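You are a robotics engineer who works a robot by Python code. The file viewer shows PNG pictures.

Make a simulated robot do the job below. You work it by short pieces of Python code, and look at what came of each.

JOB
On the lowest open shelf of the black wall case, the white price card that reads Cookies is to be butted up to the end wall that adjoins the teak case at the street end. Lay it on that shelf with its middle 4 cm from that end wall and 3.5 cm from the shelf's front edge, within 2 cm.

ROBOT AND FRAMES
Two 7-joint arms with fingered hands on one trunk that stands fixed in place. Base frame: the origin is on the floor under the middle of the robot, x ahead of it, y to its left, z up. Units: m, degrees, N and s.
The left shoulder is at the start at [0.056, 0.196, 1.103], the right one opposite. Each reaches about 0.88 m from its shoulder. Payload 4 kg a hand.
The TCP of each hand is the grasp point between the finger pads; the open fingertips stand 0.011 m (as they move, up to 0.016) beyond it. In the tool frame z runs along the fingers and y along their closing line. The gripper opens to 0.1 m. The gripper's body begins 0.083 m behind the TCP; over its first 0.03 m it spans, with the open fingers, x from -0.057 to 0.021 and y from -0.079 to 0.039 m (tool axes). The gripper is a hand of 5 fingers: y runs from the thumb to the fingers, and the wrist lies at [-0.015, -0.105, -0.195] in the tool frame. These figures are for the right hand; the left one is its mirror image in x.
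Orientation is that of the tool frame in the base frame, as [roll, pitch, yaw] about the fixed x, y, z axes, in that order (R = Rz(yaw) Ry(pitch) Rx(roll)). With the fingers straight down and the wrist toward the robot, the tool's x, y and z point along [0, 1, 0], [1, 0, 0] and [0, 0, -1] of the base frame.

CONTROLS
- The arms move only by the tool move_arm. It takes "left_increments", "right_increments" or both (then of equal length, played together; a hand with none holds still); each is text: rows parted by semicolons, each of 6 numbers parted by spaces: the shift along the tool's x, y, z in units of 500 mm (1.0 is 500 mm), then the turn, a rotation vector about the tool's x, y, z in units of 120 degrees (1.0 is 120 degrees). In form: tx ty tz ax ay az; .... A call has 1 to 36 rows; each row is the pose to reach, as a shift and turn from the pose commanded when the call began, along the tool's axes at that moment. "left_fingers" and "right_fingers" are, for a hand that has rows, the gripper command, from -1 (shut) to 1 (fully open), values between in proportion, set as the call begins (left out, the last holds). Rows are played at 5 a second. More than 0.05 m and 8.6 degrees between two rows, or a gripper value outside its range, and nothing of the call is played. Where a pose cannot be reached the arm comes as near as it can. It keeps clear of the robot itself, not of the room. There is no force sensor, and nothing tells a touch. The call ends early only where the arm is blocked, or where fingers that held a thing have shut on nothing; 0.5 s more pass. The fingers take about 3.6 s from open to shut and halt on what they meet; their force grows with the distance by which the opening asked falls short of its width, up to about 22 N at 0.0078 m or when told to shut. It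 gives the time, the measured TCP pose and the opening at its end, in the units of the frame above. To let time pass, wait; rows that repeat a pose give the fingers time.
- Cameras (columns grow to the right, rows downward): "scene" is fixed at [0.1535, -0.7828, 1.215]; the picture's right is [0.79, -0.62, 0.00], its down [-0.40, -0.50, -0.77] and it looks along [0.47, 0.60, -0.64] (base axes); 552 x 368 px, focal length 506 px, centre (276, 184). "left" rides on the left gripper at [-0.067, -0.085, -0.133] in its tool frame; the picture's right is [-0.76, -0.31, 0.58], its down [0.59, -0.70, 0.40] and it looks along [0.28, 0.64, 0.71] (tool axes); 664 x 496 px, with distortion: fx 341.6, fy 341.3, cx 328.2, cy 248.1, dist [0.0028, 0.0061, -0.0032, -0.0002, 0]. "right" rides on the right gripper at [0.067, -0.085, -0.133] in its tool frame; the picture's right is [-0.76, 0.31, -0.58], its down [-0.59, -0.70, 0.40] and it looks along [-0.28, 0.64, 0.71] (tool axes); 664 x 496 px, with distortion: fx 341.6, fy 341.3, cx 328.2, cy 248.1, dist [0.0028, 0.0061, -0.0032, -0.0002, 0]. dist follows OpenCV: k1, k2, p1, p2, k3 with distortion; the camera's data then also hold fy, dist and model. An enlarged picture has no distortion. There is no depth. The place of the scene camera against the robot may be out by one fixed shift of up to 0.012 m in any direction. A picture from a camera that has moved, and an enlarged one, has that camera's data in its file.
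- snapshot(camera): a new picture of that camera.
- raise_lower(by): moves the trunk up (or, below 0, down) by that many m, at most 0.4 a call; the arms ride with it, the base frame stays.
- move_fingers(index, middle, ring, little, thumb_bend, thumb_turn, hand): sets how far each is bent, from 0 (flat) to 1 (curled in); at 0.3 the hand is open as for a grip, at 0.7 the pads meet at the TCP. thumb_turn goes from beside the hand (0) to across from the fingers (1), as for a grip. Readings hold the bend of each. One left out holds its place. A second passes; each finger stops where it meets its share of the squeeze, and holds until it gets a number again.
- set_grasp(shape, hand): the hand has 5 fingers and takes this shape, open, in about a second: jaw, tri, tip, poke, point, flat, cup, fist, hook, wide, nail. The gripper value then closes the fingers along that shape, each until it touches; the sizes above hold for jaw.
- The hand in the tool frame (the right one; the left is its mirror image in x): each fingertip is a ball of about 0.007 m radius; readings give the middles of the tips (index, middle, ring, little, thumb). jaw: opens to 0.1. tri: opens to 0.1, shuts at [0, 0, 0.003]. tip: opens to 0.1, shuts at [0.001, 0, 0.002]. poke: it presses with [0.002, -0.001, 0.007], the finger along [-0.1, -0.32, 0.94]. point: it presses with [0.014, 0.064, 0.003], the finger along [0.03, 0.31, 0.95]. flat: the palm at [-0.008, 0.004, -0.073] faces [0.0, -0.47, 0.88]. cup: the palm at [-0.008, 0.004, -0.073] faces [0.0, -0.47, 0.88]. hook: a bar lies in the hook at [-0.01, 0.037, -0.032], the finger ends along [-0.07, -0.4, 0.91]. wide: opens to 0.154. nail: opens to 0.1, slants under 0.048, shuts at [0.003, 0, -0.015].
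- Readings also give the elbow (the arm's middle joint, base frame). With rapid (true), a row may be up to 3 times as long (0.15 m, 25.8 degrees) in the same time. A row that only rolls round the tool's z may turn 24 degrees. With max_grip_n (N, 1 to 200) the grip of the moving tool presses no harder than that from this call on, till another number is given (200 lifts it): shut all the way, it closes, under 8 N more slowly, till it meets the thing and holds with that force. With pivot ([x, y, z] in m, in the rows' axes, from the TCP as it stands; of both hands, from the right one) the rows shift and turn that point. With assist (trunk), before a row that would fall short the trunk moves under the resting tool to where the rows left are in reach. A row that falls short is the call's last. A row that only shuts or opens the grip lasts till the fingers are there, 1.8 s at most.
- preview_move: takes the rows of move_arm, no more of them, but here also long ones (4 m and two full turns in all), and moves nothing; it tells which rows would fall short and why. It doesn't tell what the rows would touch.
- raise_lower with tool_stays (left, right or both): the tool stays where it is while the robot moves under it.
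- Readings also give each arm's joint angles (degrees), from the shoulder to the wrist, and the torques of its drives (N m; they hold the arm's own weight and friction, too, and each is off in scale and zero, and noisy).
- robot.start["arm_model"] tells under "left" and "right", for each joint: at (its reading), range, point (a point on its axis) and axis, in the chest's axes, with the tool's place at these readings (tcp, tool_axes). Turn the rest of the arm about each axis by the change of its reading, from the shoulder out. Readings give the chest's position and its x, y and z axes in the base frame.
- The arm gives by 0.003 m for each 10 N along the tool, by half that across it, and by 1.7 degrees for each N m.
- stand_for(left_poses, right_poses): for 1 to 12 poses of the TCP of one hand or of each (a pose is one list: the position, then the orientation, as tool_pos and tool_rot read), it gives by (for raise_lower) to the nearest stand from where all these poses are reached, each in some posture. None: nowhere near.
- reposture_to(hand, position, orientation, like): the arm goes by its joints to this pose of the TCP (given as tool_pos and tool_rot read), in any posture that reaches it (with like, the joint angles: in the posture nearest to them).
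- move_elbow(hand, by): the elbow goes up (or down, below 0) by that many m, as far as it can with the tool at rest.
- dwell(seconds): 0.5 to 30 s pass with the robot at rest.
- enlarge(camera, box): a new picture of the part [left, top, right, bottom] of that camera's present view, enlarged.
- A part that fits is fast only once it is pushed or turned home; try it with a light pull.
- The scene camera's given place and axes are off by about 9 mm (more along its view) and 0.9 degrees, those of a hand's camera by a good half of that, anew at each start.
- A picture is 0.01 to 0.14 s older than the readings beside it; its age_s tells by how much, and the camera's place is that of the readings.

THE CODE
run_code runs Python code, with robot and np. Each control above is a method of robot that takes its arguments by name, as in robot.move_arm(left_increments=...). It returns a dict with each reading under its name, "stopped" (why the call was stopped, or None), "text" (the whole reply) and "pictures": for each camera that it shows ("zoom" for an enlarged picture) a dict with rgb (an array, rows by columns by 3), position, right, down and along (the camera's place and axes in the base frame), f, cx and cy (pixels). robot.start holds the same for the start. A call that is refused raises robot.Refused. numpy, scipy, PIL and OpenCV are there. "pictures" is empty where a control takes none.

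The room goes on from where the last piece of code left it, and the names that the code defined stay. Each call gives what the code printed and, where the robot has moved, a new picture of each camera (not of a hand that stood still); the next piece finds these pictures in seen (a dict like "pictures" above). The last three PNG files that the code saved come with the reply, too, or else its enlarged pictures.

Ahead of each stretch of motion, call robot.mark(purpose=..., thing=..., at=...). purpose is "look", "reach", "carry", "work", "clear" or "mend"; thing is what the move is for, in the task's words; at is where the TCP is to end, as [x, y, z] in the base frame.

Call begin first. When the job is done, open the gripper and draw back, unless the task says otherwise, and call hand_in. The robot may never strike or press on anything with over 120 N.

Request:
begin()

```text
The code runs in /workdir/runs/start0.
clock: 0.0
left_tool_pos: [0.4448, -0.0733, 0.8206]
left_tool_rot: [180.0, 0.0, 89.8]
left_grip_width: 0.1001
left_shape: jaw
left_bend: [0.3, 0.3, 0.3, 0.3, 0.3, 0.98]
left_fingertips: [[-0.0056, 0.055, 0.0003], [0.0117, 0.0567, 0.0035], [0.0277, 0.0571, 0.0001], [0.042, 0.0522, -0.0208], [0.0002, -0.0576, 0.0022]]
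left_joint angles: [44.2, 4.7, -57.7, 118.4, 3.1, -114.5, 59.0]
left_joint torques: [12.09, -4.53, 5.49, 4.99, -0.63, 0.58, 0.05]
left_elbow: [0.2766, 0.1976, 0.8418]
right_tool_pos: [0.3375, -0.4138, 0.79]
right_tool_rot: [180.0, 0.0, 90.0]
right_grip_width: 0.1002
right_shape: jaw
right_bend: [0.3, 0.3, 0.3, 0.3, 0.3, 0.98]
right_fingertips: [[0.0052, 0.0545, 0.0], [-0.0106, 0.0573, 0.0039], [-0.028, 0.0566, -0.0006], [-0.0431, 0.053, -0.0208], [-0.0001, -0.0584, 0.0029]]
right_joint angles: [-46.9, 54.0, 44.3, 134.0, 54.3, -58.3, 18.2]
right_joint torques: [0.0, 7.18, 6.48, 3.3, -0.15, 0.7, 0.07]
right_elbow: [-0.0802, -0.4841, 0.975]
trunk travel left (down, up): [-0.302, 0.444]
chest position: [0.037, 0.0004, 1.1039]
chest axes: [[0.9927, -0.0005, -0.1203], [0.0005, 1.0, 0.0002], [0.1203, -0.0002, 0.9927]]
at 0 s; pictures: scene, right, left
```

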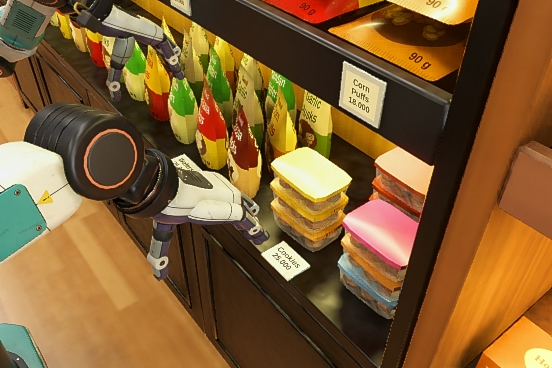

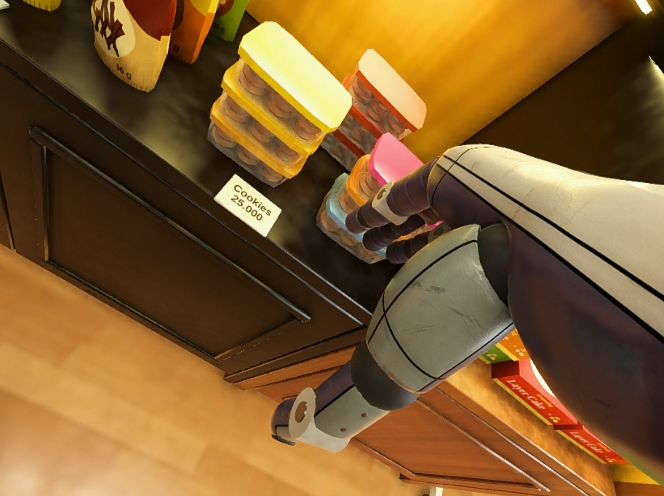

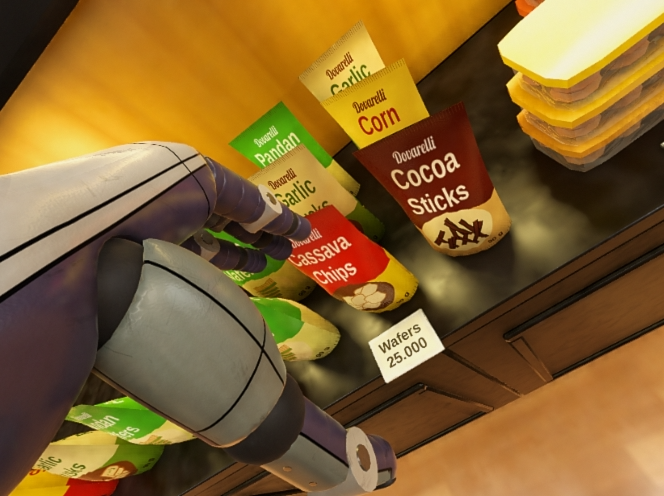

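```python
import json
s=robot.start
print(s.keys())
for k,p in s['pictures'].items():
    print(k,{kk:(vv if kk!='rgb' else vv.shape) for kk,vv in p.items()})
print(json.dumps(s['arm_model'])[:3000])
z1=robot.enlarge(camera='scene',box=[240,215,340,295])
z2=robot.enlarge(camera='right',box=[190,150,310,250])
z3=robot.enlarge(camera='scene',box=[260,180,480,368])
```

```text
dict_keys(['stopped', 'text', 'clock', 'left_tool_pos', 'left_tool_rot', 'left_grip_width', 'left_shape', 'left_bend', 'left_fingertips', 'left_joint angles', 'left_joint torques', 'left_elbow', 'right_tool_pos', 'right_tool_rot', 'right_grip_width', 'right_shape', 'right_bend', 'right_fingertips', 'right_joint angles', 'right_joint torques', 'right_elbow', 'trunk travel left (down, up)', 'chest position', 'chest axes', 'pictures', 'arm_model'])
scene {'position': array([ 0.1535, -0.7828,  1.215 ]), 'right': array([ 0.7852, -0.6192,  0.    ]), 'down': array([-0.398 , -0.5047, -0.7661]), 'along': array([ 0.4743,  0.6015, -0.6428]), 'f': 505.5, 'cx': 276.0, 'cy': 184.0, 'age_s': 0.044, 'rgb': (368, 552, 3)}
right {'position': array([ 0.2525, -0.3462,  0.9227]), 'right': array([ 0.3074, -0.7576,  0.5758]), 'down': array([-0.7042, -0.588 , -0.3979]), 'along': array([ 0.6401, -0.2832, -0.7143]), 'f': 341.6, 'cx': 328.2, 'cy': 248.1, 'fy': 341.3, 'dist': array([ 0.0028,  0.0061, -0.0032, -0.0002,  0.    ]), 'model': 'radial', 'age_s': 0.023, 'rgb': (496, 664, 3)}
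left {'position': array([ 0.3589, -0.1396,  0.9544]), 'right': array([-0.309 , -0.7552, -0.578 ]), 'down': array([-0.7019,  0.5913, -0.3972]), 'along': array([ 0.6417,  0.283 , -0.7127]), 'f': 341.6, 'cx': 328.2, 'cy': 248.1, 'fy': 341.3, 'dist': array([ 0.0028,  0.0061, -0.0032, -0.0002,  0.    ]), 'model': 'radial', 'age_s': 0.023, 'rgb': (496, 664, 3)}
{"left": {"at": [44.22, 4.73, -57.67, 118.38, 3.07, -114.54, 59.01], "range": [[-66.0, 170.0], [-23.0, 147.0], [-147.0, 147.0], [2.0, 144.0], [-164.0, 164.0], [-115.0, 115.0], [-172.0, 172.0]], "point": [[0.0196, 0.1254, 0.0002], [0.0196, 0.1964, 0.0002], [0.0912, 0.2048, -0.0733], [0.2714, 0.199, -0.235], [0.3012, 0.11, -0.1862], [0.3119, -0.0581, -0.0518], [0.35, -0.058, -0.0915]], "axis": [[0.0, -1.0, 0.0002], [0.7165, 0.0001, 0.6976], [-0.6952, -0.0824, 0.7141], [-0.5746, -0.5331, -0.621], [-0.0495, 0.78, -0.6238], [-0.6176, -0.5147, -0.5947], [-0.6935, -0.0003, 0.7205]], "slides": [false, false, false, false, false, false, false], "tcp": [0.4397, -0.073, -0.2327], "tool_axes": [[-0.0001, 1.0, 0.0003], [0.9927, 0.0001, 0.1202], [0.1202, 0.0003, -0.9927]]}, "right": {"at": [-46.85, 54.01, 44.3, 133.98, 54.28, -58.31, 18.21], "range": [[-66.0, 170.0], [-23.0, 147.0], [-147.0, 147.0], [2.0, 144.0], [-164.0, 164.0], [-115.0, 115.0], [-172.0, 172.0]], "point": [[0.0196, -0.125, 0.0003], [0.0196, -0.196, 0.0003], [-0.0245, -0.2793, -0.0411], [-0.1001, -0.4862, -0.1418], [0.0056, -0.4856, -0.135], [0.2095, -0.4282, -0.0958], [0.2476, -0.4282, -0.1355]], "axis": [[0.0, -1.0, 0.0002], [-0.6841, 0.0001, 0.7294], [-0.4286, -0.8092, -0.4019], [-0.0555, -0.4204, 0.9056], [0.9465, 0.2665, 0.1818], [0.2256, -0.9496, 0.2177], [0.6934, -0.0004, -0.7205]], "slides": [false, false, false, false, false, false, false], "tcp": [0.3373, -0.4133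, -0.2768], "tool_axes": [[-0.0005, 1.0, -0.0011], [0.9928, 0.0006, 0.1202], [0.1202, -0.001, -0.9928]]}}
at 0 s; pictures: 002_zoom.png, 003_zoom.png, 004_zoom.png
```

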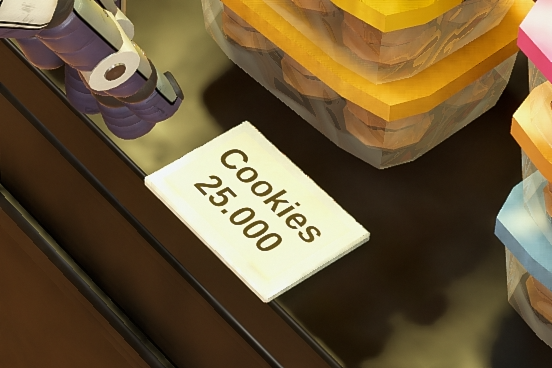

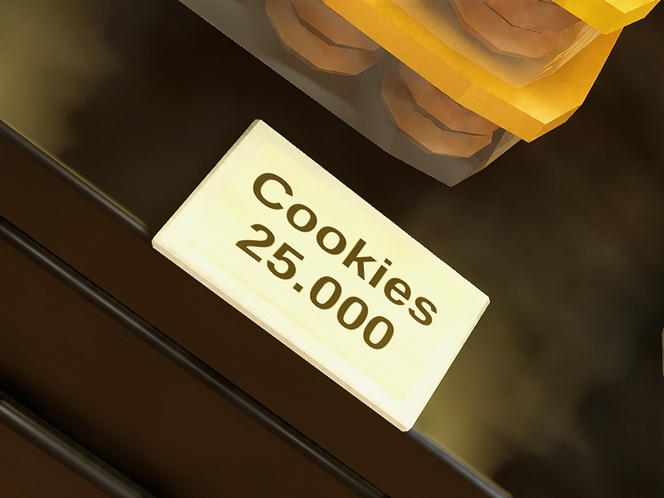

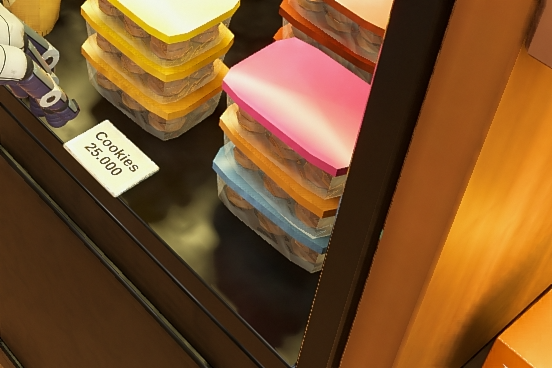

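```python
import cv2
from PIL import Image
from scipy.spatial.transform import Rotation as Ro
def ray(p,u,v):
    if 'dist' in p and p['dist'] is not None:
        K=np.array([[p['f'],0,p['cx']],[0,p.get('fy',p['f']),p['cy']],[0,0,1.]])
        x,y=cv2.undistortPoints(np.array([[[u,v]]],float),K,np.array(p['dist']))[0,0]
    else:
        x=(u-p['cx'])/p['f'];y=(v-p['cy'])/p.get('fy',p['f'])
    d=x*np.array(p['right'])+y*np.array(p['down'])+np.array(p['along'])
    return np.array(p['position']),d/np.linalg.norm(d)
def tri(*rs):
    A=np.zeros((3,3));b=np.zeros(3)
    for o,d in rs:
        M=np.eye(3)-np.outer(d,d);A+=M;b+=M@o
    X=np.linalg.solve(A,b)
    return X,[np.linalg.norm(np.cross(X-o,d)) for o,d in rs]
def onp(p,u,v,val,ax=2):
    o,d=ray(p,u,v);return o+d*(val-o[ax])/d[ax]
def proj(p,X):
    d=np.array(X)-p['position'];z=d@p['along']
    return np.array([p['cx']+p['f']*(d@p['right'])/z,p['cy']+p.get('fy',p['f'])*(d@p['down'])/z])
np.set_printoptions(precision=4,suppress=True)
Z1=z1['pictures']['zoom'];Z2=z2['pictures']['zoom'];Z3=z3['pictures']['zoom']
print({k:v for k,v in Z1.items() if k!='rgb'})
c1=[(246,121),(369,233),(265,298),(145,178)]
c2=[(261,119),(490,297),(409,424),(154,237)]
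C=[]
for a,b in zip(c1,c2):
    X,e=tri(ray(Z1,*a),ray(Z2,*b));print(X,e);C.append(X)
for i in range(4):print(np.linalg.norm(C[i]-C[(i+1)%4]))
z4=robot.enlarge(camera='scene',box=[330,285,450,365])
z5=robot.enlarge(camera='right',box=[260,200,440,350])
z6=robot.enlarge(camera='left',box=[350,280,500,400])
```

```text
{'position': array([ 0.1535, -0.7828,  1.215 ]), 'right': array([ 0.7852, -0.6192,  0.    ]), 'down': array([-0.398 , -0.5047, -0.7661]), 'along': array([ 0.4743,  0.6015, -0.6428]), 'f': 2325.5, 'cx': 211.6, 'cy': -142.6, 'age_s': 0.044}
[ 0.5306 -0.3291  0.6046] [np.float64(0.007665605663262773), np.float64(0.007665605663262696)]
[ 0.5313 -0.3965  0.6038] [np.float64(0.007665035987497477), np.float64(0.00766503598749733)]
[ 0.486  -0.396   0.6023] [np.float64(0.007603360954813465), np.float64(0.007603360954813478)]
[ 0.4867 -0.3272  0.6016] [np.float64(0.0072579257132884675), np.float64(0.007257925713288339)]
0.06743058191054503
0.04530147308947978
0.06879627606658702
0.04408020757453585
at 0 s; pictures: 005_zoom.png, 006_zoom.png, 007_zoom.png
```

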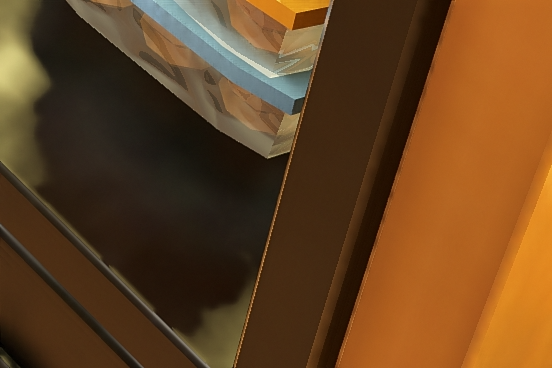

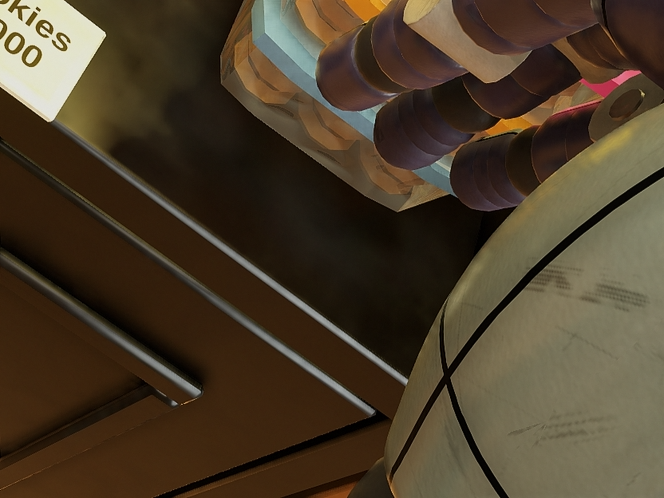

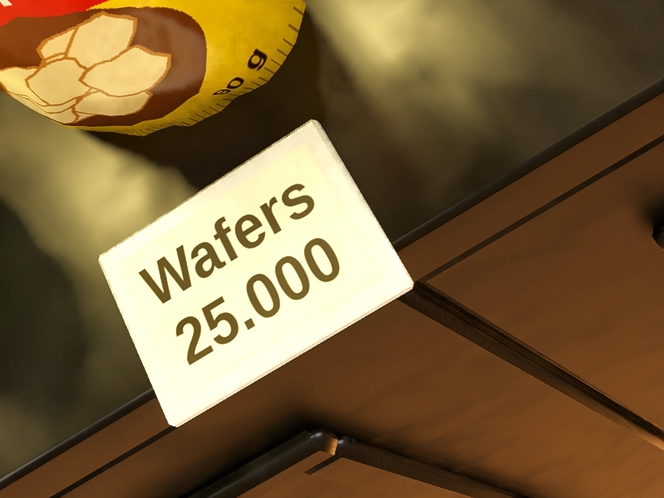

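```python
Z4=z4['pictures']['zoom'];Z5=z5['pictures']['zoom'];Z6=z6['pictures']['zoom']
def zoom(cam,box): return robot.enlarge(camera=cam,box=box)['pictures']['zoom']
Z7=zoom('left',[424,0,664,280])
Z8=zoom('right',[0,0,360,270])
Z9=zoom('scene',[150,90,400,260])
```

```text
at 0 s; pictures: 008_zoom.png, 009_zoom.png, 010_zoom.png
```

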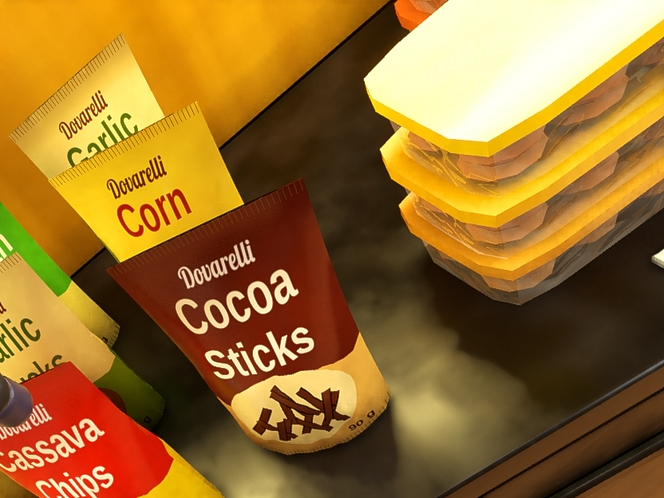

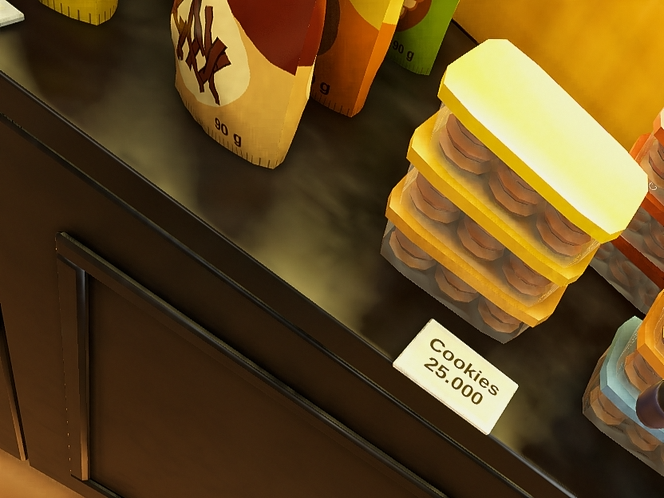

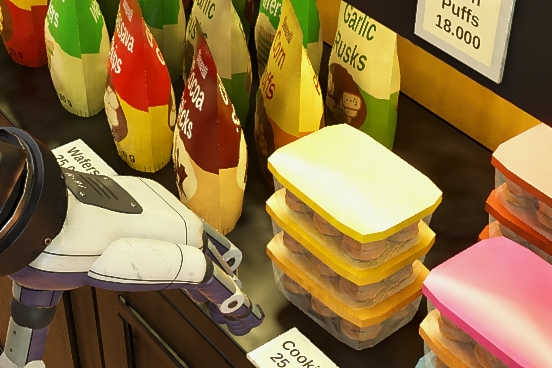

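```python
Z10=zoom('left',[584,110,664,170])
Z11=zoom('right',[0,0,80,60])
Z12=zoom('scene',[155,135,230,185])
```

```text
at 0 s; pictures: 011_zoom.png, 012_zoom.png, 013_zoom.png
```

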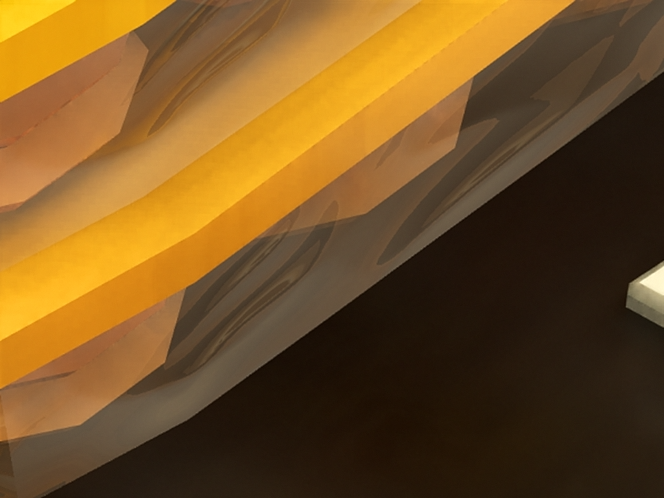

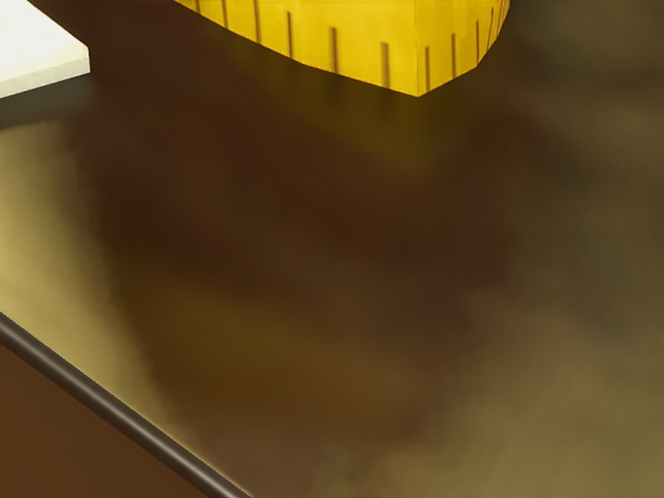

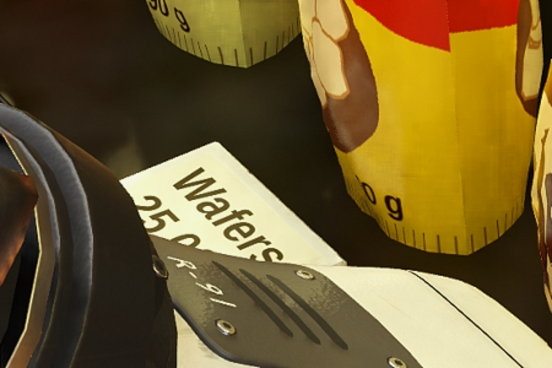

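```python
Z13=zoom('left',[484,0,664,180])
Z14=zoom('right',[190,10,420,190])
Z15=zoom('scene',[240,140,420,260])
```

```text
at 0 s; pictures: 014_zoom.png, 015_zoom.png, 016_zoom.png
```

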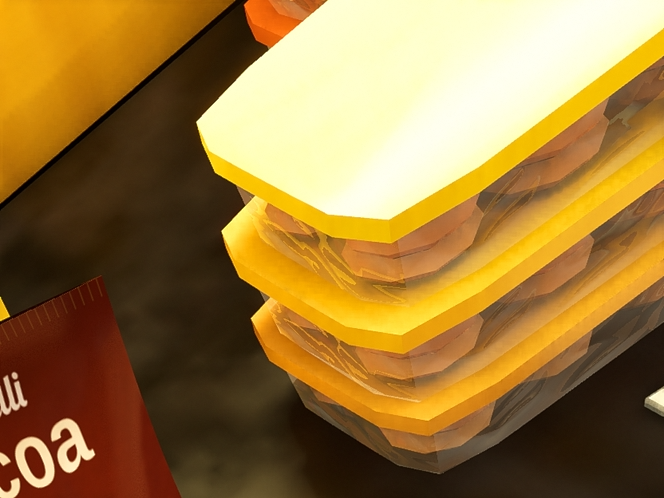

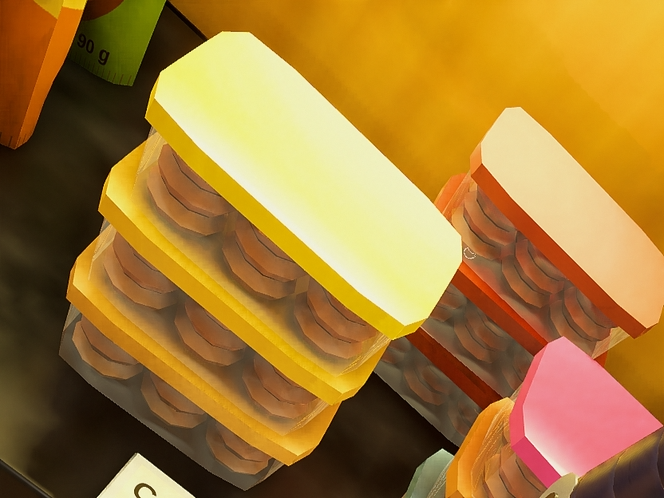

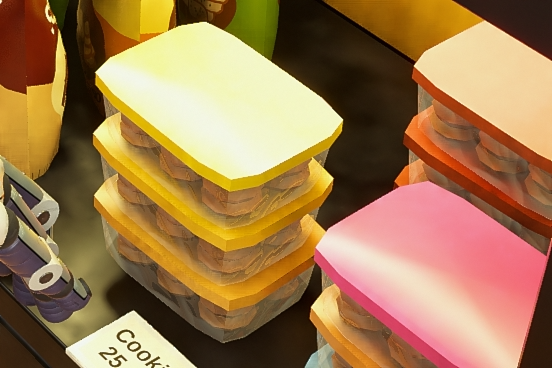

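```python
Z16=zoom('scene',[130,180,290,290])
Z17=zoom('scene',[70,10,220,110])
Z18=zoom('scene',[300,10,540,190])
```

```text
at 0 s; pictures: 017_zoom.png, 018_zoom.png, 019_zoom.png
```

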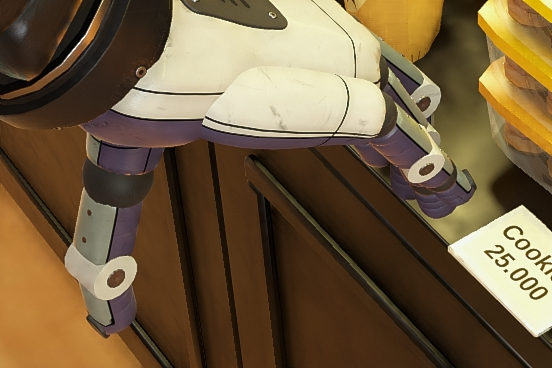

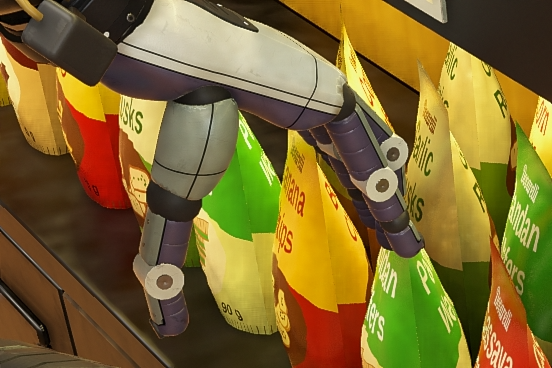

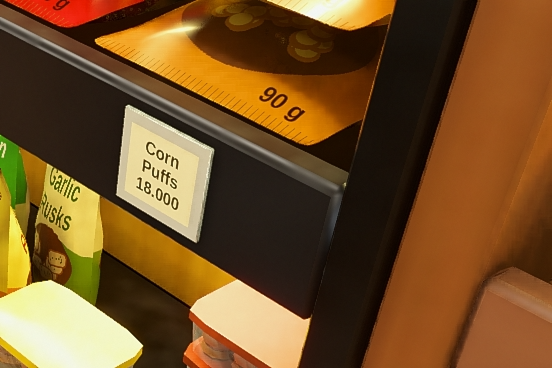

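```python
from scipy.optimize import least_squares
def Rof(rpy): return Ro.from_euler('xyz',rpy,degrees=True).as_matrix()
def tipw(r,h,i): return np.array(r[h+'_tool_pos'])+Rof(r[h+'_tool_rot'])@np.array(r[h+'_fingertips'][i])
obs={
'c0':[('s',Z1,246,121),('r',Z2,260,119),('l',Z10,630,284)],
'c1':[('s',Z1,369,233),('r',Z2,490,297)],
'c2':[('s',Z1,265,298),('r',Z2,409,424)],
'c3':[('s',Z1,145,178),('r',Z2,154,237)],
'w1':[('l',Z6,316,120),('r',Z11,88,50),('s',Z12,346,262)],
'w0':[('l',Z6,99,257),('s',Z12,217,141)],
'cas':[('r',Z11,418,97),('s',Z12,459,255)],
'yfl':[('l',Z13,389,219),('r',Z14,152,97),('s',Z15,95,73)],
'yfr':[('r',Z14,404,325),('s',Z15,231,179)],
'ybr':[('r',Z14,461,238),('s',Z15,343,120)],
'ybl':[('l',Z13,197,122),('r',Z14,248,32),('s',Z15,205,22)],
'bfr':[('s',Z1,382,168),('r',Z2,451,186)],
'bfl':[('l',Z13,440,474),('r',Z14,59,354)],
'blue':[('s',Z4,268,158),('r',Z5,397,211)],
}
known=[('s',Z16,118,317,tipw(s,'right',4)),('s',Z17,172,320,tipw(s,'left',4)),('s',Z17,408,243,tipw(s,'left',0)),('r',Z5,345,82,tipw(s,'right',0))]
for k in known: print(proj(k[1],k[4]),k[2:4])
def corr(p,c):
    q=dict(p);A=np.array([p['right'],p['down'],p['along']]).T
    A2=A@Ro.from_rotvec(c[3:]).as_matrix()
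    q['position']=p['position']+A@c[:3];q['right'],q['down'],q['along']=A2.T
    return q
names=list(obs)
X0=np.array([tri(*[ray(o[1],o[2],o[3]) for o in obs[n]])[0] for n in names])
def res(v):
    cs={'s':v[:6],'r':v[6:12],'l':v[12:18]};X=v[19:].reshape(-1,3);zs=v[18];r=[]
    for n,x in zip(names,X):
        for c,p,u,w in obs[n]:
            r+=list((proj(corr(p,cs[c]),x)-[u,w])/p['f']/0.0012)
        if n in('c0','c1','c2','c3','w0','w1'): r.append((x[2]-zs-0.003)/0.0007)
        if n in('cas','bfr','bfl','blue'): r.append((x[2]-zs)/0.001)
    for c,p,u,w,x in known: r+=list((proj(corr(p,cs[c]),x)-[u,w])/p['f']*np.linalg.norm(x-p['position'])/0.002)
    r+=list(v[:3]/0.007)+list(v[3:6]/0.01)
    for k in(6,12): r+=list(v[k:k+3]/0.003)+list(v[k+3:k+6]/0.006)
    return np.array(r)
sol=least_squares(res,np.r_[np.zeros(18),0.6,X0.ravel()])
v=sol.x;print(sol.cost,v[:18].reshape(3,6),v[18])
cov=np.linalg.inv(sol.jac.T@sol.jac);print(np.sqrt(np.diag(cov))[18:22])
for n,x in zip(names,v[19:].reshape(-1,3)):print(n,x)
cs={'s':v[:6],'r':v[6:12],'l':v[12:18]};zs=v[18]
print('edge')
for c,p,u,w in [('r',Z2,0,122),('r',Z2,148,231),('r',Z2,415,431),('r',Z5,405,381),('r',Z5,230,250),('s',Z4,205,366),('s',Z4,0,163),('l',Z6,400,243),('l',Z6,0,490),('l',Z6,660,88),('r',Z11,0,318)]:
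    print(c,onp(corr(p,cs[c]),u,w,zs))
```

```text
[102.3471 291.8883] (118, 317)
[157.1924 294.2493] (172, 320)
[395.7727 218.7829] (408, 243)
[336.6095 109.9599] (345, 82)
16.821068464149743 [[-0.0052 -0.0064 -0.0028  0.007   0.0011 -0.0066]
 [ 0.0004  0.0047 -0.0057 -0.0011 -0.009  -0.0002]
 [ 0.0049 -0.001   0.0088  0.005   0.0029 -0.0025]] 0.6082682693646511
[0.003  0.0024 0.0016 0.0031]
c0 [ 0.5259 -0.325   0.6112]
c1 [ 0.526  -0.3926  0.6114]
c2 [ 0.4802 -0.3925  0.6114]
c3 [ 0.4802 -0.3245  0.6113]
w1 [ 0.5185 -0.0784  0.6114]
w0 [ 0.5194 -0.0097  0.6112]
cas [ 0.5474 -0.0924  0.6087]
yfl [ 0.544  -0.2668  0.7314]
yfr [ 0.5446 -0.3737  0.7307]
ybr [ 0.6193 -0.3742  0.73  ]
ybl [ 0.6197 -0.2669  0.7307]
bfr [ 0.551  -0.3701  0.608 ]
bfl [ 0.5455 -0.2757  0.6079]
blue [ 0.5502 -0.5357  0.608 ]
edge
r [ 0.4827 -0.2858  0.6083]
r [ 0.4827 -0.3226  0.6083]
r [ 0.482  -0.395   0.6083]
r [ 0.4812 -0.562   0.6083]
r [ 0.482  -0.4735  0.6083]
s [ 0.4819 -0.5734  0.6083]
s [ 0.4824 -0.4858  0.6083]
l [ 0.4825 -0.0801  0.6083]
l [0.4817 0.0432 0.6083]
l [ 0.4819 -0.148   0.6083]
r [ 0.4829 -0.1003  0.6083]
at 0 s; pictures: none, as the robot has not moved
```

```python
def bright(p,name,g=0.45):
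    im=(255*(p['rgb']/255.)**g).astype(np.uint8);Image.fromarray(im).save(name)
Z19=zoom('right',[340,230,420,290]);bright(Z19,'a.png')
Z20=zoom('right',[200,280,400,430]);bright(Z20,'b.png',0.6)
Z21=zoom('left',[0,0,200,150]);bright(Z21,'c.png',0.7)
S=lambda p:corr(p,cs['s']);Rr=lambda p:corr(p,cs['r']);L=lambda p:corr(p,cs['l'])
print('wall front inner edge at x=.48');
for p,u,w in[(Z4,330,0),(Z4,233,366),(Z18,395,0),(Z18,302,366)]:print(onp(S(p),u,w,0.48,0))
print('wall foot',onp(Rr(Z5),479,243,zs),onp(Rr(Z5),489,216,zs))
print('pink',tri(ray(S(Z15),315,248),ray(Rr(Z14),525,437)), tri(ray(S(Z15),429,181),ray(Rr(Z14),563,336)))
print('pink front', onp(S(Z3),335,169,0.7307),onp(S(Z3),240,98,0.7307),onp(S(Z3),305,149,0.7307))
print('blue bottom', onp(S(Z4),190,113,zs),onp(S(Z4),80,17,zs))
print('yellow front',onp(S(Z15),113,97,0.7307),onp(S(Z15),195,160,0.7307))
sp=s['pictures']
for u,w in[(432,165),(300,85),(170,3)]:
    print([onp(S(sp['scene']),u,w,x,0) for x in(0.48,0.5,0.52)])
for u,w in[(0,111),(80,0)]:
    print([onp(L(sp['left']),u,w,x,0) for x in(0.48,0.5,0.52)])
```

```text
wall front inner edge at x=.48
[ 0.48   -0.5844  0.7851]
[ 0.48   -0.5834  0.6234]
[ 0.48   -0.5869  1.0896]
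[ 0.48   -0.5879  0.9247]
wall foot [ 0.5656 -0.5798  0.6083] [ 0.5829 -0.5815  0.6083]
pink (array([ 0.543 , -0.4333,  0.7307]), [np.float64(0.0001810666942309587), np.float64(0.00018106669423104536)]) (array([ 0.6198, -0.4324,  0.7295]), [np.float64(0.00011437465096427356), np.float64(0.00011437465096408296)])
pink front [ 0.5425 -0.5389  0.7307] [ 0.5398 -0.4541  0.7307] [ 0.5401 -0.515   0.7307]
blue bottom [ 0.5431 -0.5091  0.6083] [ 0.5424 -0.4599  0.6083]
yellow front [ 0.5386 -0.2893  0.7307] [ 0.5396 -0.3527  0.7307]
[array([ 0.48  , -0.5841,  0.9501]), array([ 0.5   , -0.5723,  0.9336]), array([ 0.52  , -0.5605,  0.9171])]
[array([ 0.48  , -0.4028,  0.951 ]), array([ 0.5   , -0.38  ,  0.9346]), array([ 0.52  , -0.3572,  0.9181])]
[array([ 0.48  , -0.1121,  0.9576]), array([ 0.5   , -0.0717,  0.9415]), array([ 0.52  , -0.0312,  0.9255])]
[array([ 0.48  , -0.0681,  0.9448]), array([ 0.5   , -0.0555,  0.9447]), array([ 0.52  , -0.0429,  0.9445])]
[array([ 0.48  , -0.1074,  0.9445]), array([ 0.5   , -0.1016,  0.9443]), array([ 0.52  , -0.0957,  0.9441])]
at 0 s; pictures: a.png, b.png, c.png
```

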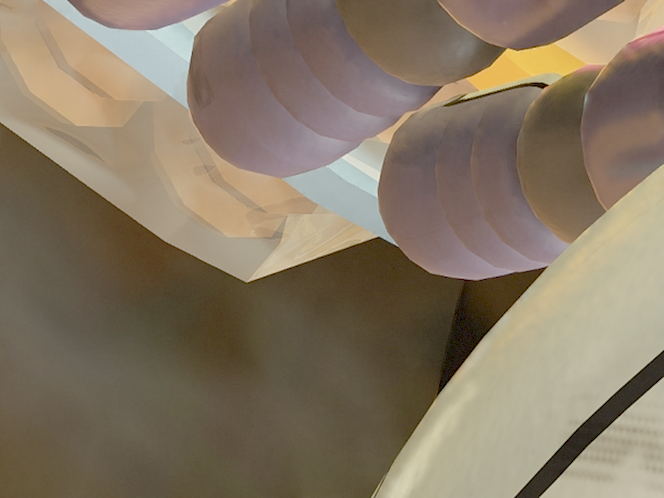

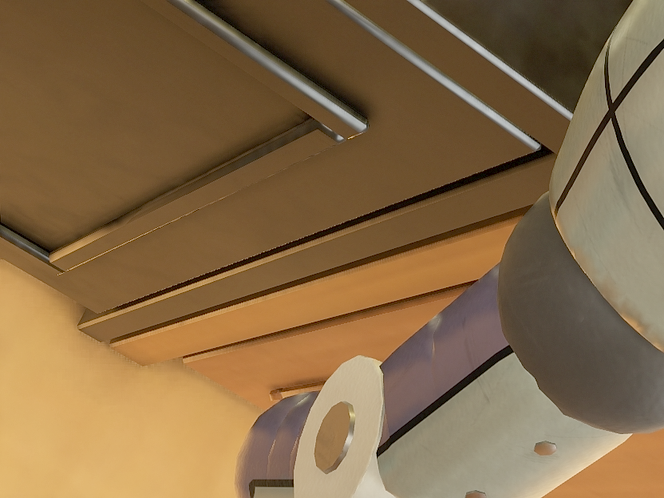

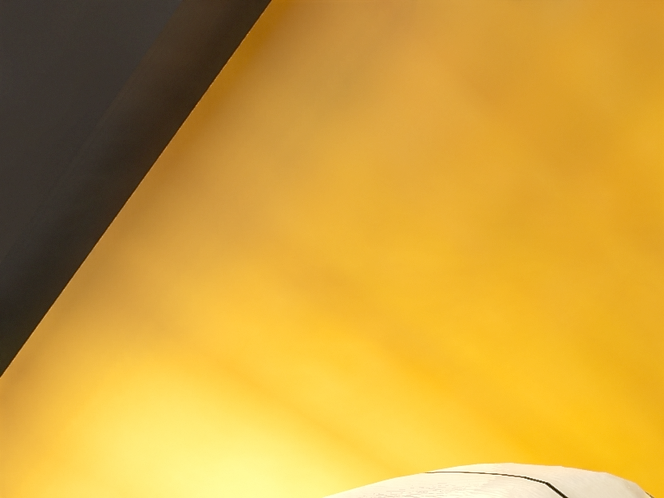

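```python
R0=Rof([180,0,90])
ti=np.array([0.0055,0.0552,0.0]);tm=np.array([-0.011,0.057,0.0038]);tr=np.array([-0.028,0.057,0]);tl=np.array([-0.043,0.053,-0.021]);tt=np.array([0,-0.058,0.003])
mid=(ti+tm)/2
def ori(pitch,lean,yaw): return Ro.from_euler('z',yaw,degrees=True).as_matrix()@Ro.from_euler('x',-lean,degrees=True).as_matrix()@Ro.from_euler('y',-pitch,degrees=True).as_matrix()@R0
RW=ori(25,9.3,-12)
print(RW)
for n,t in dict(i=ti,m=tm,r=tr,l=tl,t=tt,palm=np.array([-0.058,0.039,-0.07]),cam=np.array([0.067,-0.085,-0.133]),wr=np.array([-0.015,-0.105,-0.195])).items():print(n,RW@(t-mid))
cmd={'p':np.array(s['right_tool_pos']),'R':Rof(s['right_tool_rot'])}
def rows(poses,c=None):
    c=c or cmd
    out=[]
    for p,R in poses:
        d=c['R'].T@(p-c['p'])/0.5;a=np.degrees(Ro.from_matrix(c['R'].T@R).as_rotvec())/120
        out.append(' '.join('%.6f'%x for x in np.r_[d,a]))
    return '; '.join(out)
def ease(t):return t*t*(3-2*t)
def line(p1,R1,n,p0=None,Ra=None):
    p0=cmd['p'] if p0 is None else p0;Ra=cmd['R'] if Ra is None else Ra
    rv=Ro.from_matrix(Ra.T@R1).as_rotvec()
    return [(p0+(p1-p0)*ease(k/n),Ra@Ro.from_rotvec(rv*ease(k/n)).as_matrix()) for k in range(1,n+1)]
def tcp_for(m,R=RW):return np.array(m)-R@mid
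def go(poses,**k):
    r=robot.move_arm(right_increments=rows(poses),**k)
    cmd['p'],cmd['R']=poses[-1]
    print(r['stopped'],r['clock'],r['right_tool_pos'],r['right_tool_rot'],'cmd',cmd['p'])
    print('bend',r['right_bend'],'tips',r['right_fingertips']);print('q',r['right_joint angles'],'tau',r['right_joint torques'])
    print('tips world',tipw(r,'right',0),tipw(r,'right',1))
    return r
H=tcp_for([0.503,-0.344,0.638]);A=tcp_for([0.503,-0.344,0.617]);B=tcp_for([0.514,-0.526,0.617])
print(H,A,B)
print(robot.preview_move(right_increments=rows(line(H,RW,10)+[(A,RW),((A+B)/2,RW),(B,RW)]))['text'])
```

```text
[[ 0.2052  0.9007  0.3829]
 [ 0.9653 -0.1216 -0.2311]
 [-0.1616  0.4171 -0.8944]]
i [ 0.0002  0.0085 -0.    ]
m [-0.0002 -0.0085  0.    ]
r [-0.0051 -0.024   0.0062]
l [-0.0198 -0.0332  0.0257]
t [-0.1018  0.0163 -0.049 ]
palm [-0.0543 -0.0346  0.0661]
cam [-0.1644  0.1157  0.0505]
wr [-0.223   0.0533  0.1109]
[ 0.4523 -0.3341  0.6159] [ 0.4523 -0.3341  0.5949] [ 0.4633 -0.5161  0.5949]
every row is in reach
right fingertips at the last pose, as now bent (base frame): [[0.515, -0.517, 0.617], [0.514, -0.534, 0.617], [0.509, -0.55, 0.623], [0.495, -0.559, 0.643], [0.413, -0.509, 0.568]]
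at 0 s; pictures: scene
```

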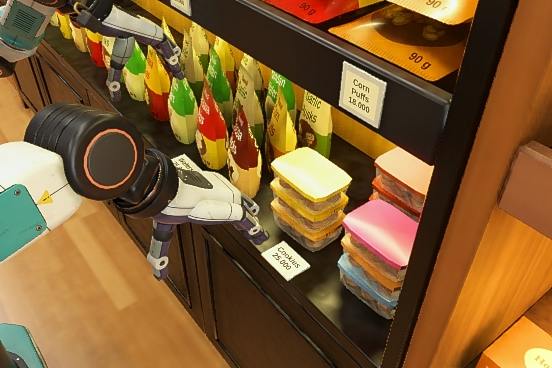

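```python
robot.mark(purpose='reach',thing='white price card that reads Cookies',at=[float(x) for x in A])
H=tcp_for([0.503,-0.344,0.634])
r1=go(line(H,RW,11))
Y1=zoom('right',[290,170,430,275]);Y2=zoom('scene',[225,205,345,285])
```

```text
None 3.5 [0.4511, -0.3344, 0.6113] [155.1, 9.5, 78.0] cmd [ 0.4523 -0.3341  0.6119]
bend [0.3, 0.3, 0.3, 0.3, 0.3, 0.98] tips [[0.0052, 0.0545, 0.0], [-0.0106, 0.0573, 0.0039], [-0.028, 0.0566, -0.0006], [-0.0431, 0.053, -0.0208], [-0.0001, -0.0584, 0.0029]]
q [-14.7, 17.7, 2.4, 109.2, -18.5, -31.8, 30.6] tau [2.68, 5.14, 2.53, 7.57, -0.19, 0.76, 0.06]
tips world [ 0.5013 -0.336   0.6331] [ 0.5021 -0.3524  0.6334]
at 3 s; pictures: scene, right, 026_zoom.png, 027_zoom.png
```

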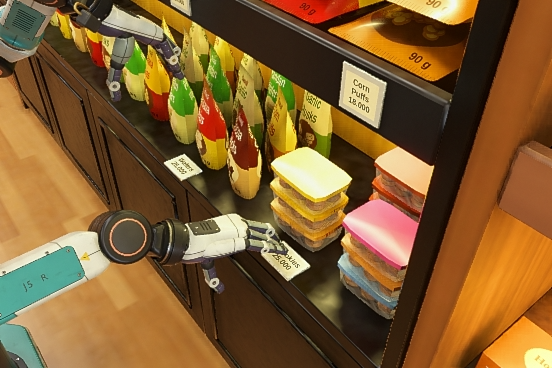

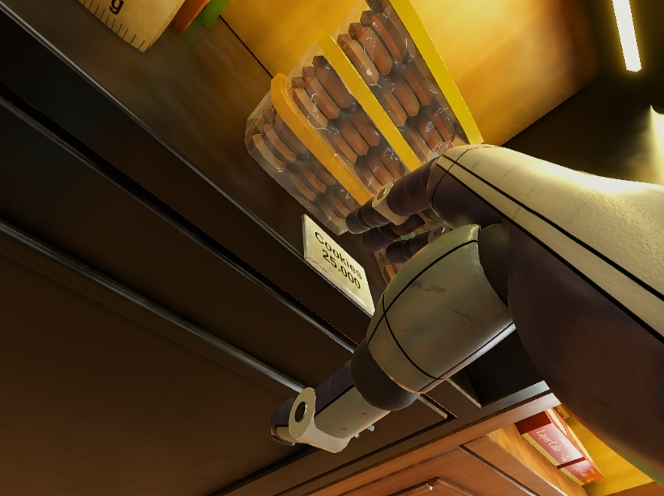

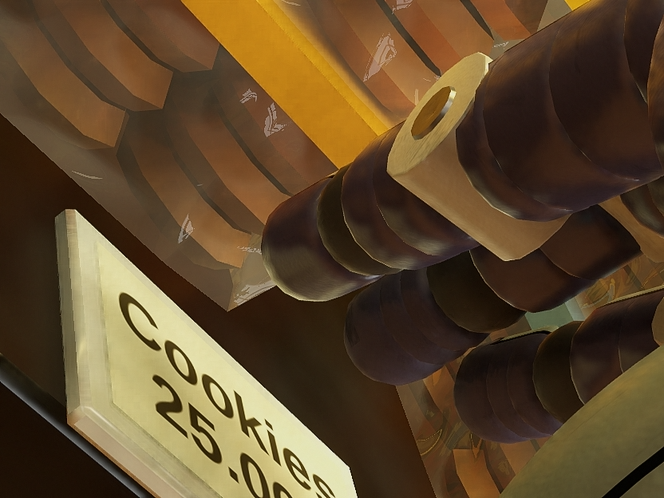

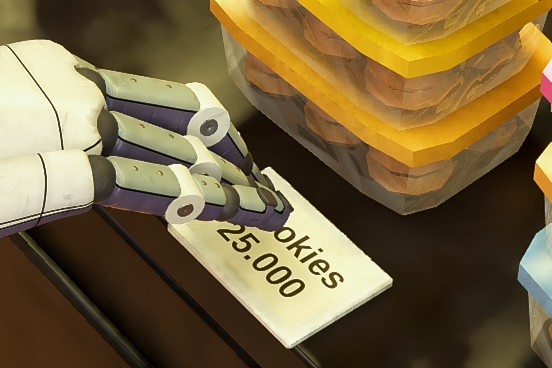

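```python
Y3=zoom('right',[430,350,550,440]);bright(Y3,'a.png',0.55)
Y4=zoom('right',[270,200,430,320]);bright(Y4,'b.png',0.7)
Y5=zoom('right',[60,0,320,195]);bright(Y5,'c.png',0.7)
for i in range(3):print(proj(Y1,tipw(r1,'right',i)),proj(Rr(Y1),tipw(r1,'right',i)),proj(S(Y2),tipw(r1,'right',i)))
P=dict(zip(names,v[19:].reshape(-1,3)))
for n in['c0','c1','c3','bfr']:print(n,proj(Rr(Y1),P[n]))
```

```text
[284.609  302.0141] [293.1491 265.3855] [235.0933 173.2243]
[361.3814 373.2931] [368.2706 336.296 ] [266.4136 199.2048]
[478.9884 441.5061] [483.1466 403.045 ] [282.0111 220.5867]
c0 [ 99.3546 211.2075]
c1 [375.9655 470.8072]
c3 [116.1436 409.9833]
bfr [255.3195 312.1696]
at 3 s; pictures: a.png, b.png, c.png
```

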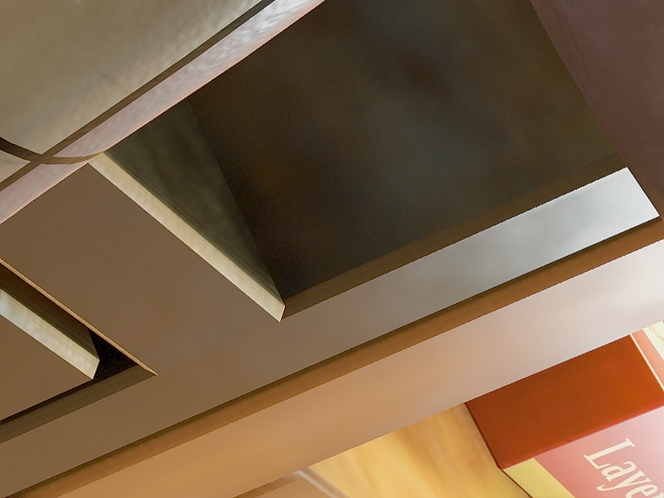

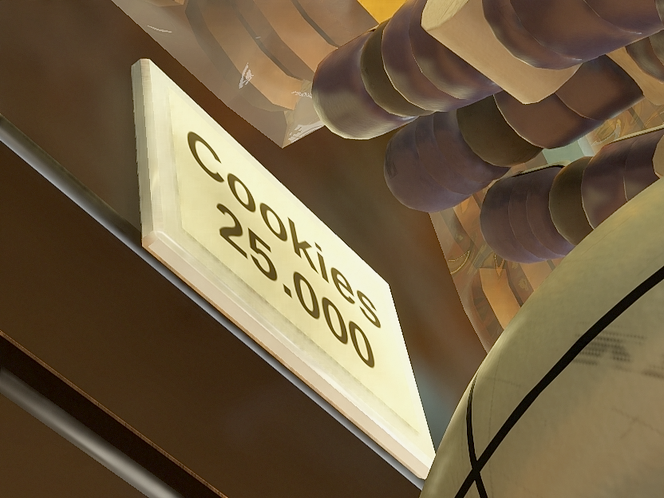

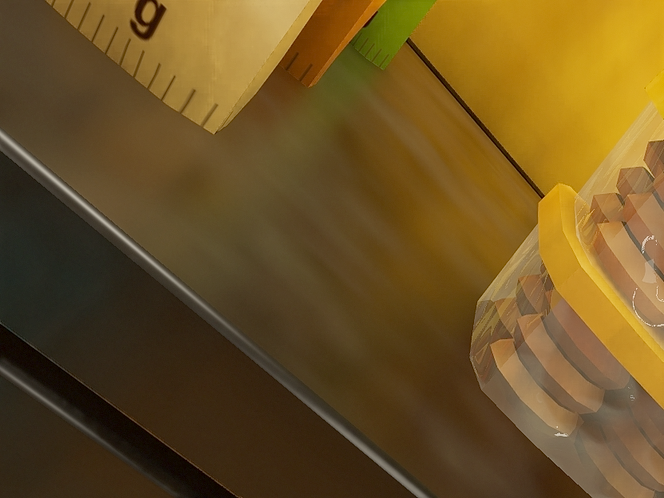

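```python
obs['c0'].append(('r1',Y1,75,210));obs['c1'].append(('r1',Y4,388,282));obs['c3'].append(('r1',Y4,155,232));obs['bfr'].append(('r1',Y1,228,311))
obs['bfl'].append(('r1',Y5,481,386))
obs['coc']=[('r',Z8,274,168),('r1',Y5,216,134)]
obs['corn']=[('r',Z8,351,117),('r1',Y5,311,87)]
obs['gar']=[('r',Z14,132,86),('r1',Y5,383,70)]
known=[('s',Z16,115,315,tipw(s,'right',4)),('s',Z17,172,320,tipw(s,'left',4)),('s',Z17,408,243,tipw(s,'left',0)),
('r1',Y1,313,250,tipw(r1,'right',0)),('r1',Y1,394,335,tipw(r1,'right',1)),('r1',Y1,503,392,tipw(r1,'right',2)),('s',Y2,270,211,tipw(r1,'right',2))]
def fit(obs,known,extra=('r','r1')):
    names=list(obs);ne=len(extra)
    X0=np.array([tri(*[ray(o[1],o[2],o[3]) for o in obs[n]])[0] for n in names])
    def un(v):
        cs={'s':v[:6],'l':v[12:18]}
        for i,e in enumerate(extra):cs[e]=v[6:12]+v[20+6*i:26+6*i]
        return cs,v[20+6*ne:].reshape(-1,3)
    def res(v):
        cs,X=un(v);zs=v[18];r=[]
        for n,x in zip(names,X):
            for c,p,u,w in obs[n]: r+=list((proj(corr(p,cs[c]),x)-[u,w])/p['f']/0.0015)
            if n in('c0','c1','c2','c3','w0','w1'): r.append((x[2]-zs-v[19])/0.0005)
            if n in('cas','bfr','bfl','blue','coc','corn','gar'): r.append((x[2]-zs)/0.0007)
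        for c,p,u,w,x in known: r+=list((proj(corr(p,cs[c]),x)-[u,w])/p['f']*np.linalg.norm(x-p['position'])/0.0025)
        r+=list(v[:3]/0.007)+list(v[3:6]/0.01)+[(v[19]-0.003)/0.001]
        for k in(6,12): r+=list(v[k:k+3]/0.0035)+list(v[k+3:k+6]/0.007)
        for i in range(ne): r+=list(v[20+6*i:23+6*i]/0.0005)+list(v[23+6*i:26+6*i]/0.002)
        return np.array(r)
    sol=least_squares(res,np.r_[np.zeros(18),0.6,0.003,np.zeros(6*ne),X0.ravel()],loss='soft_l1',f_scale=2)
    v=sol.x;cs,X=un(v)
    print(sol.cost,v[:18].reshape(3,6),v[18:20],np.sqrt(np.diag(np.linalg.inv(sol.jac.T@sol.jac)))[18:20],v[20:20+6*ne])
    return cs,dict(zip(names,X)),v[18],v[19]
cs,P,zs,th=fit(obs,known)
for n in P:print(n,P[n])
R1=lambda p:corr(p,cs['r1'])
for k in known:print(proj(corr(k[1],cs[k[0]]),k[4]),k[2:4])
print('edge',[onp(corr(p,cs[c]),u,w,zs) for c,p,u,w in [('r',Z2,148,231),('r',Z5,405,381),('s',Z4,205,366),('r1',Y3,285,304),('r1',Y3,105,152),('r1',Y4,0,115)]])
print('wall foot',onp(Rr(Z19),464,283,zs),onp(Rr(Z19),438,393,zs),onp(R1(Y3),285,304,zs),onp(R1(Y3),190,100,zs))
print(onp(S(Z4),233,366,0.48,0))
```

```text
16.815563557853192 [[-0.0031 -0.0058 -0.0096  0.0065  0.0019 -0.0075]
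 [-0.0022  0.0057 -0.0051  0.0005 -0.0053  0.0013]
 [ 0.0022  0.0003  0.0121  0.0053  0.0022 -0.003 ]] [0.6016 0.0031] [0.0013 0.0005] [ 0.     -0.0001  0.      0.0003 -0.0003 -0.0003 -0.0001  0.0002 -0.0001
 -0.0003 -0.0001  0.0004]
c0 [ 0.5307 -0.3242  0.6049]
c1 [ 0.5313 -0.3926  0.6048]
c2 [ 0.4842 -0.3926  0.6048]
c3 [ 0.4842 -0.3234  0.6046]
w1 [ 0.5232 -0.0736  0.6048]
w0 [ 0.524  -0.0038  0.6048]
cas [ 0.5531 -0.0874  0.6018]
yfl [ 0.5488 -0.2648  0.7269]
yfr [ 0.5495 -0.3734  0.7261]
ybr [ 0.6254 -0.3741  0.7258]
ybl [ 0.6258 -0.265   0.7264]
bfr [ 0.5564 -0.3698  0.6012]
bfl [ 0.5505 -0.2736  0.6018]
blue [ 0.5554 -0.5383  0.6016]
coc [ 0.5513 -0.1986  0.6017]
corn [ 0.6351 -0.1979  0.6021]
gar [ 0.7381 -0.202   0.6012]
[112.2472 313.0254] (115, 315)
[170.7529 319.6564] (172, 320)
[406.4317 246.038 ] (408, 243)
[307.9481 257.9168] (313, 250)
[382.4636 329.2286] (394, 335)
[497.5082 395.9317] (503, 392)
[273.1201 214.8424] (270, 211)
edge [array([ 0.4868, -0.3216,  0.6016]), array([ 0.4852, -0.565 ,  0.6016]), array([ 0.4862, -0.5764,  0.6016]), array([ 0.4861, -0.5779,  0.6016]), array([ 0.4865, -0.5091,  0.6016]), array([ 0.4867, -0.2963,  0.6016])]
wall foot [ 0.5889 -0.5822  0.6016] [ 0.5626 -0.5825  0.6016] [ 0.4861 -0.5779  0.6016] [ 0.5267 -0.5779  0.6016]
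[ 0.48   -0.589   0.6247]
at 3 s; pictures: none, as the robot has not moved
```

```python
A=tcp_for([0.5085,-0.343,0.6108])
robot.mark(purpose='reach',thing='white price card that reads Cookies',at=[float(x) for x in A])
r2=go(line(A,RW,5))
X1=zoom('right',[290,170,430,275]);X2=zoom('scene',[225,205,345,285])
```

```text
None 5.6 [0.4574, -0.3329, 0.5885] [155.1, 9.4, 78.2] cmd [ 0.4578 -0.3331  0.5887]
bend [0.3, 0.3, 0.3, 0.3, 0.3, 0.98] tips [[0.0052, 0.0545, 0.0], [-0.0106, 0.0573, 0.0039], [-0.028, 0.0566, -0.0006], [-0.0431, 0.053, -0.0208], [-0.0001, -0.0584, 0.0029]]
q [-12.9, 15.5, 2.4, 104.1, -20.7, -28.1, 30.9] tau [3.11, 3.65, 2.02, 7.22, -0.3, 0.64, 0.04]
tips world [ 0.5076 -0.3343  0.6103] [ 0.5084 -0.3508  0.6105]
at 6 s; pictures: scene, right, 033_zoom.png, 034_zoom.png
```

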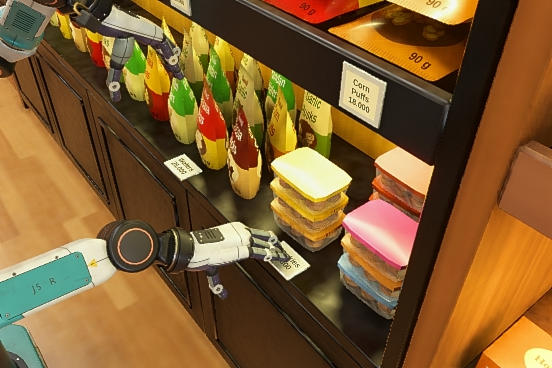

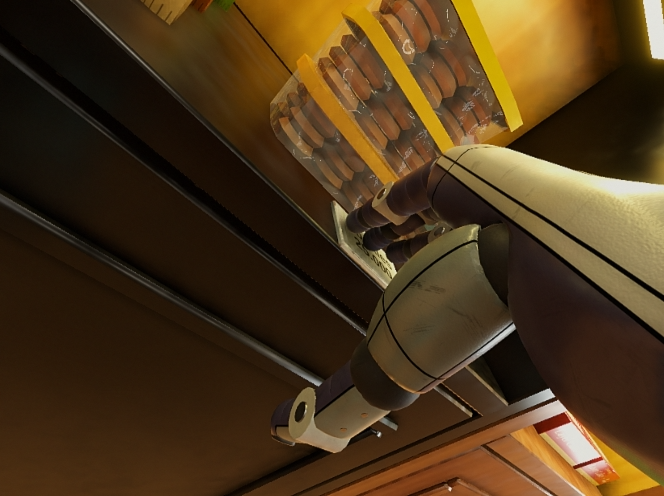

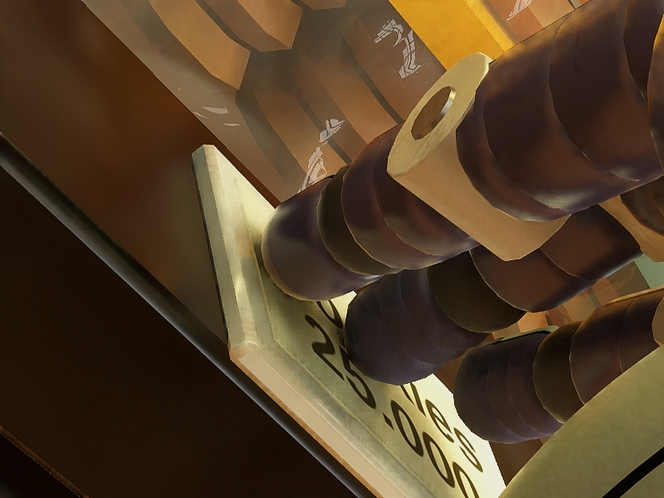

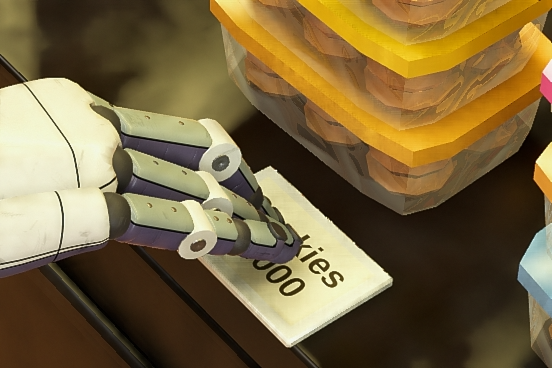

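```python
obs['c0'].append(('r2',X1,214,145));obs['c3'].append(('r2',X1,246,342))
cs,P,zs,th=fit(obs,known,('r','r1','r2'))
R2=lambda p:corr(p,cs['r2'])
for n in['c0','c1','c2','c3']:print(n,P[n],proj(R2(X1),P[n]))
for i,pts in[(0,[(263,258),(270,279),(285,293)]),(1,[(345,342),(352,363),(368,378)])]:
    t=tipw(r2,'right',i)
    for u,w in pts:
        o,d=ray(R2(X1),u,w);print(i,o+d*((t-o)@d))
```

```text
17.566295280096426 [[-0.0031 -0.0058 -0.0094  0.0064  0.0018 -0.0074]
 [-0.0022  0.0056 -0.0051  0.0001 -0.0054  0.0011]
 [ 0.0022  0.0004  0.012   0.0054  0.0027 -0.0029]] [0.6018 0.0031] [0.0013 0.0005] [ 0.     -0.0001  0.      0.0002 -0.0002 -0.0002 -0.      0.0002 -0.0001
 -0.0004  0.0003  0.0006 -0.     -0.     -0.      0.0002 -0.0004 -0.0002]
c0 [ 0.5304 -0.3243  0.6051] [212.2939 144.8546]
c1 [ 0.5312 -0.3926  0.6049] [480.6248 422.5523]
c2 [ 0.4841 -0.3926  0.6049] [564.0293 640.6593]
c3 [ 0.4842 -0.3234  0.6045] [247.2518 341.996 ]
0 [ 0.5086 -0.3304  0.6055]
0 [ 0.507  -0.3325  0.6047]
0 [ 0.5057 -0.3348  0.6051]
1 [ 0.5085 -0.3485  0.6053]
1 [ 0.5067 -0.3506  0.6045]
1 [ 0.5051 -0.353   0.6051]
at 6 s; pictures: none, as the robot has not moved
```

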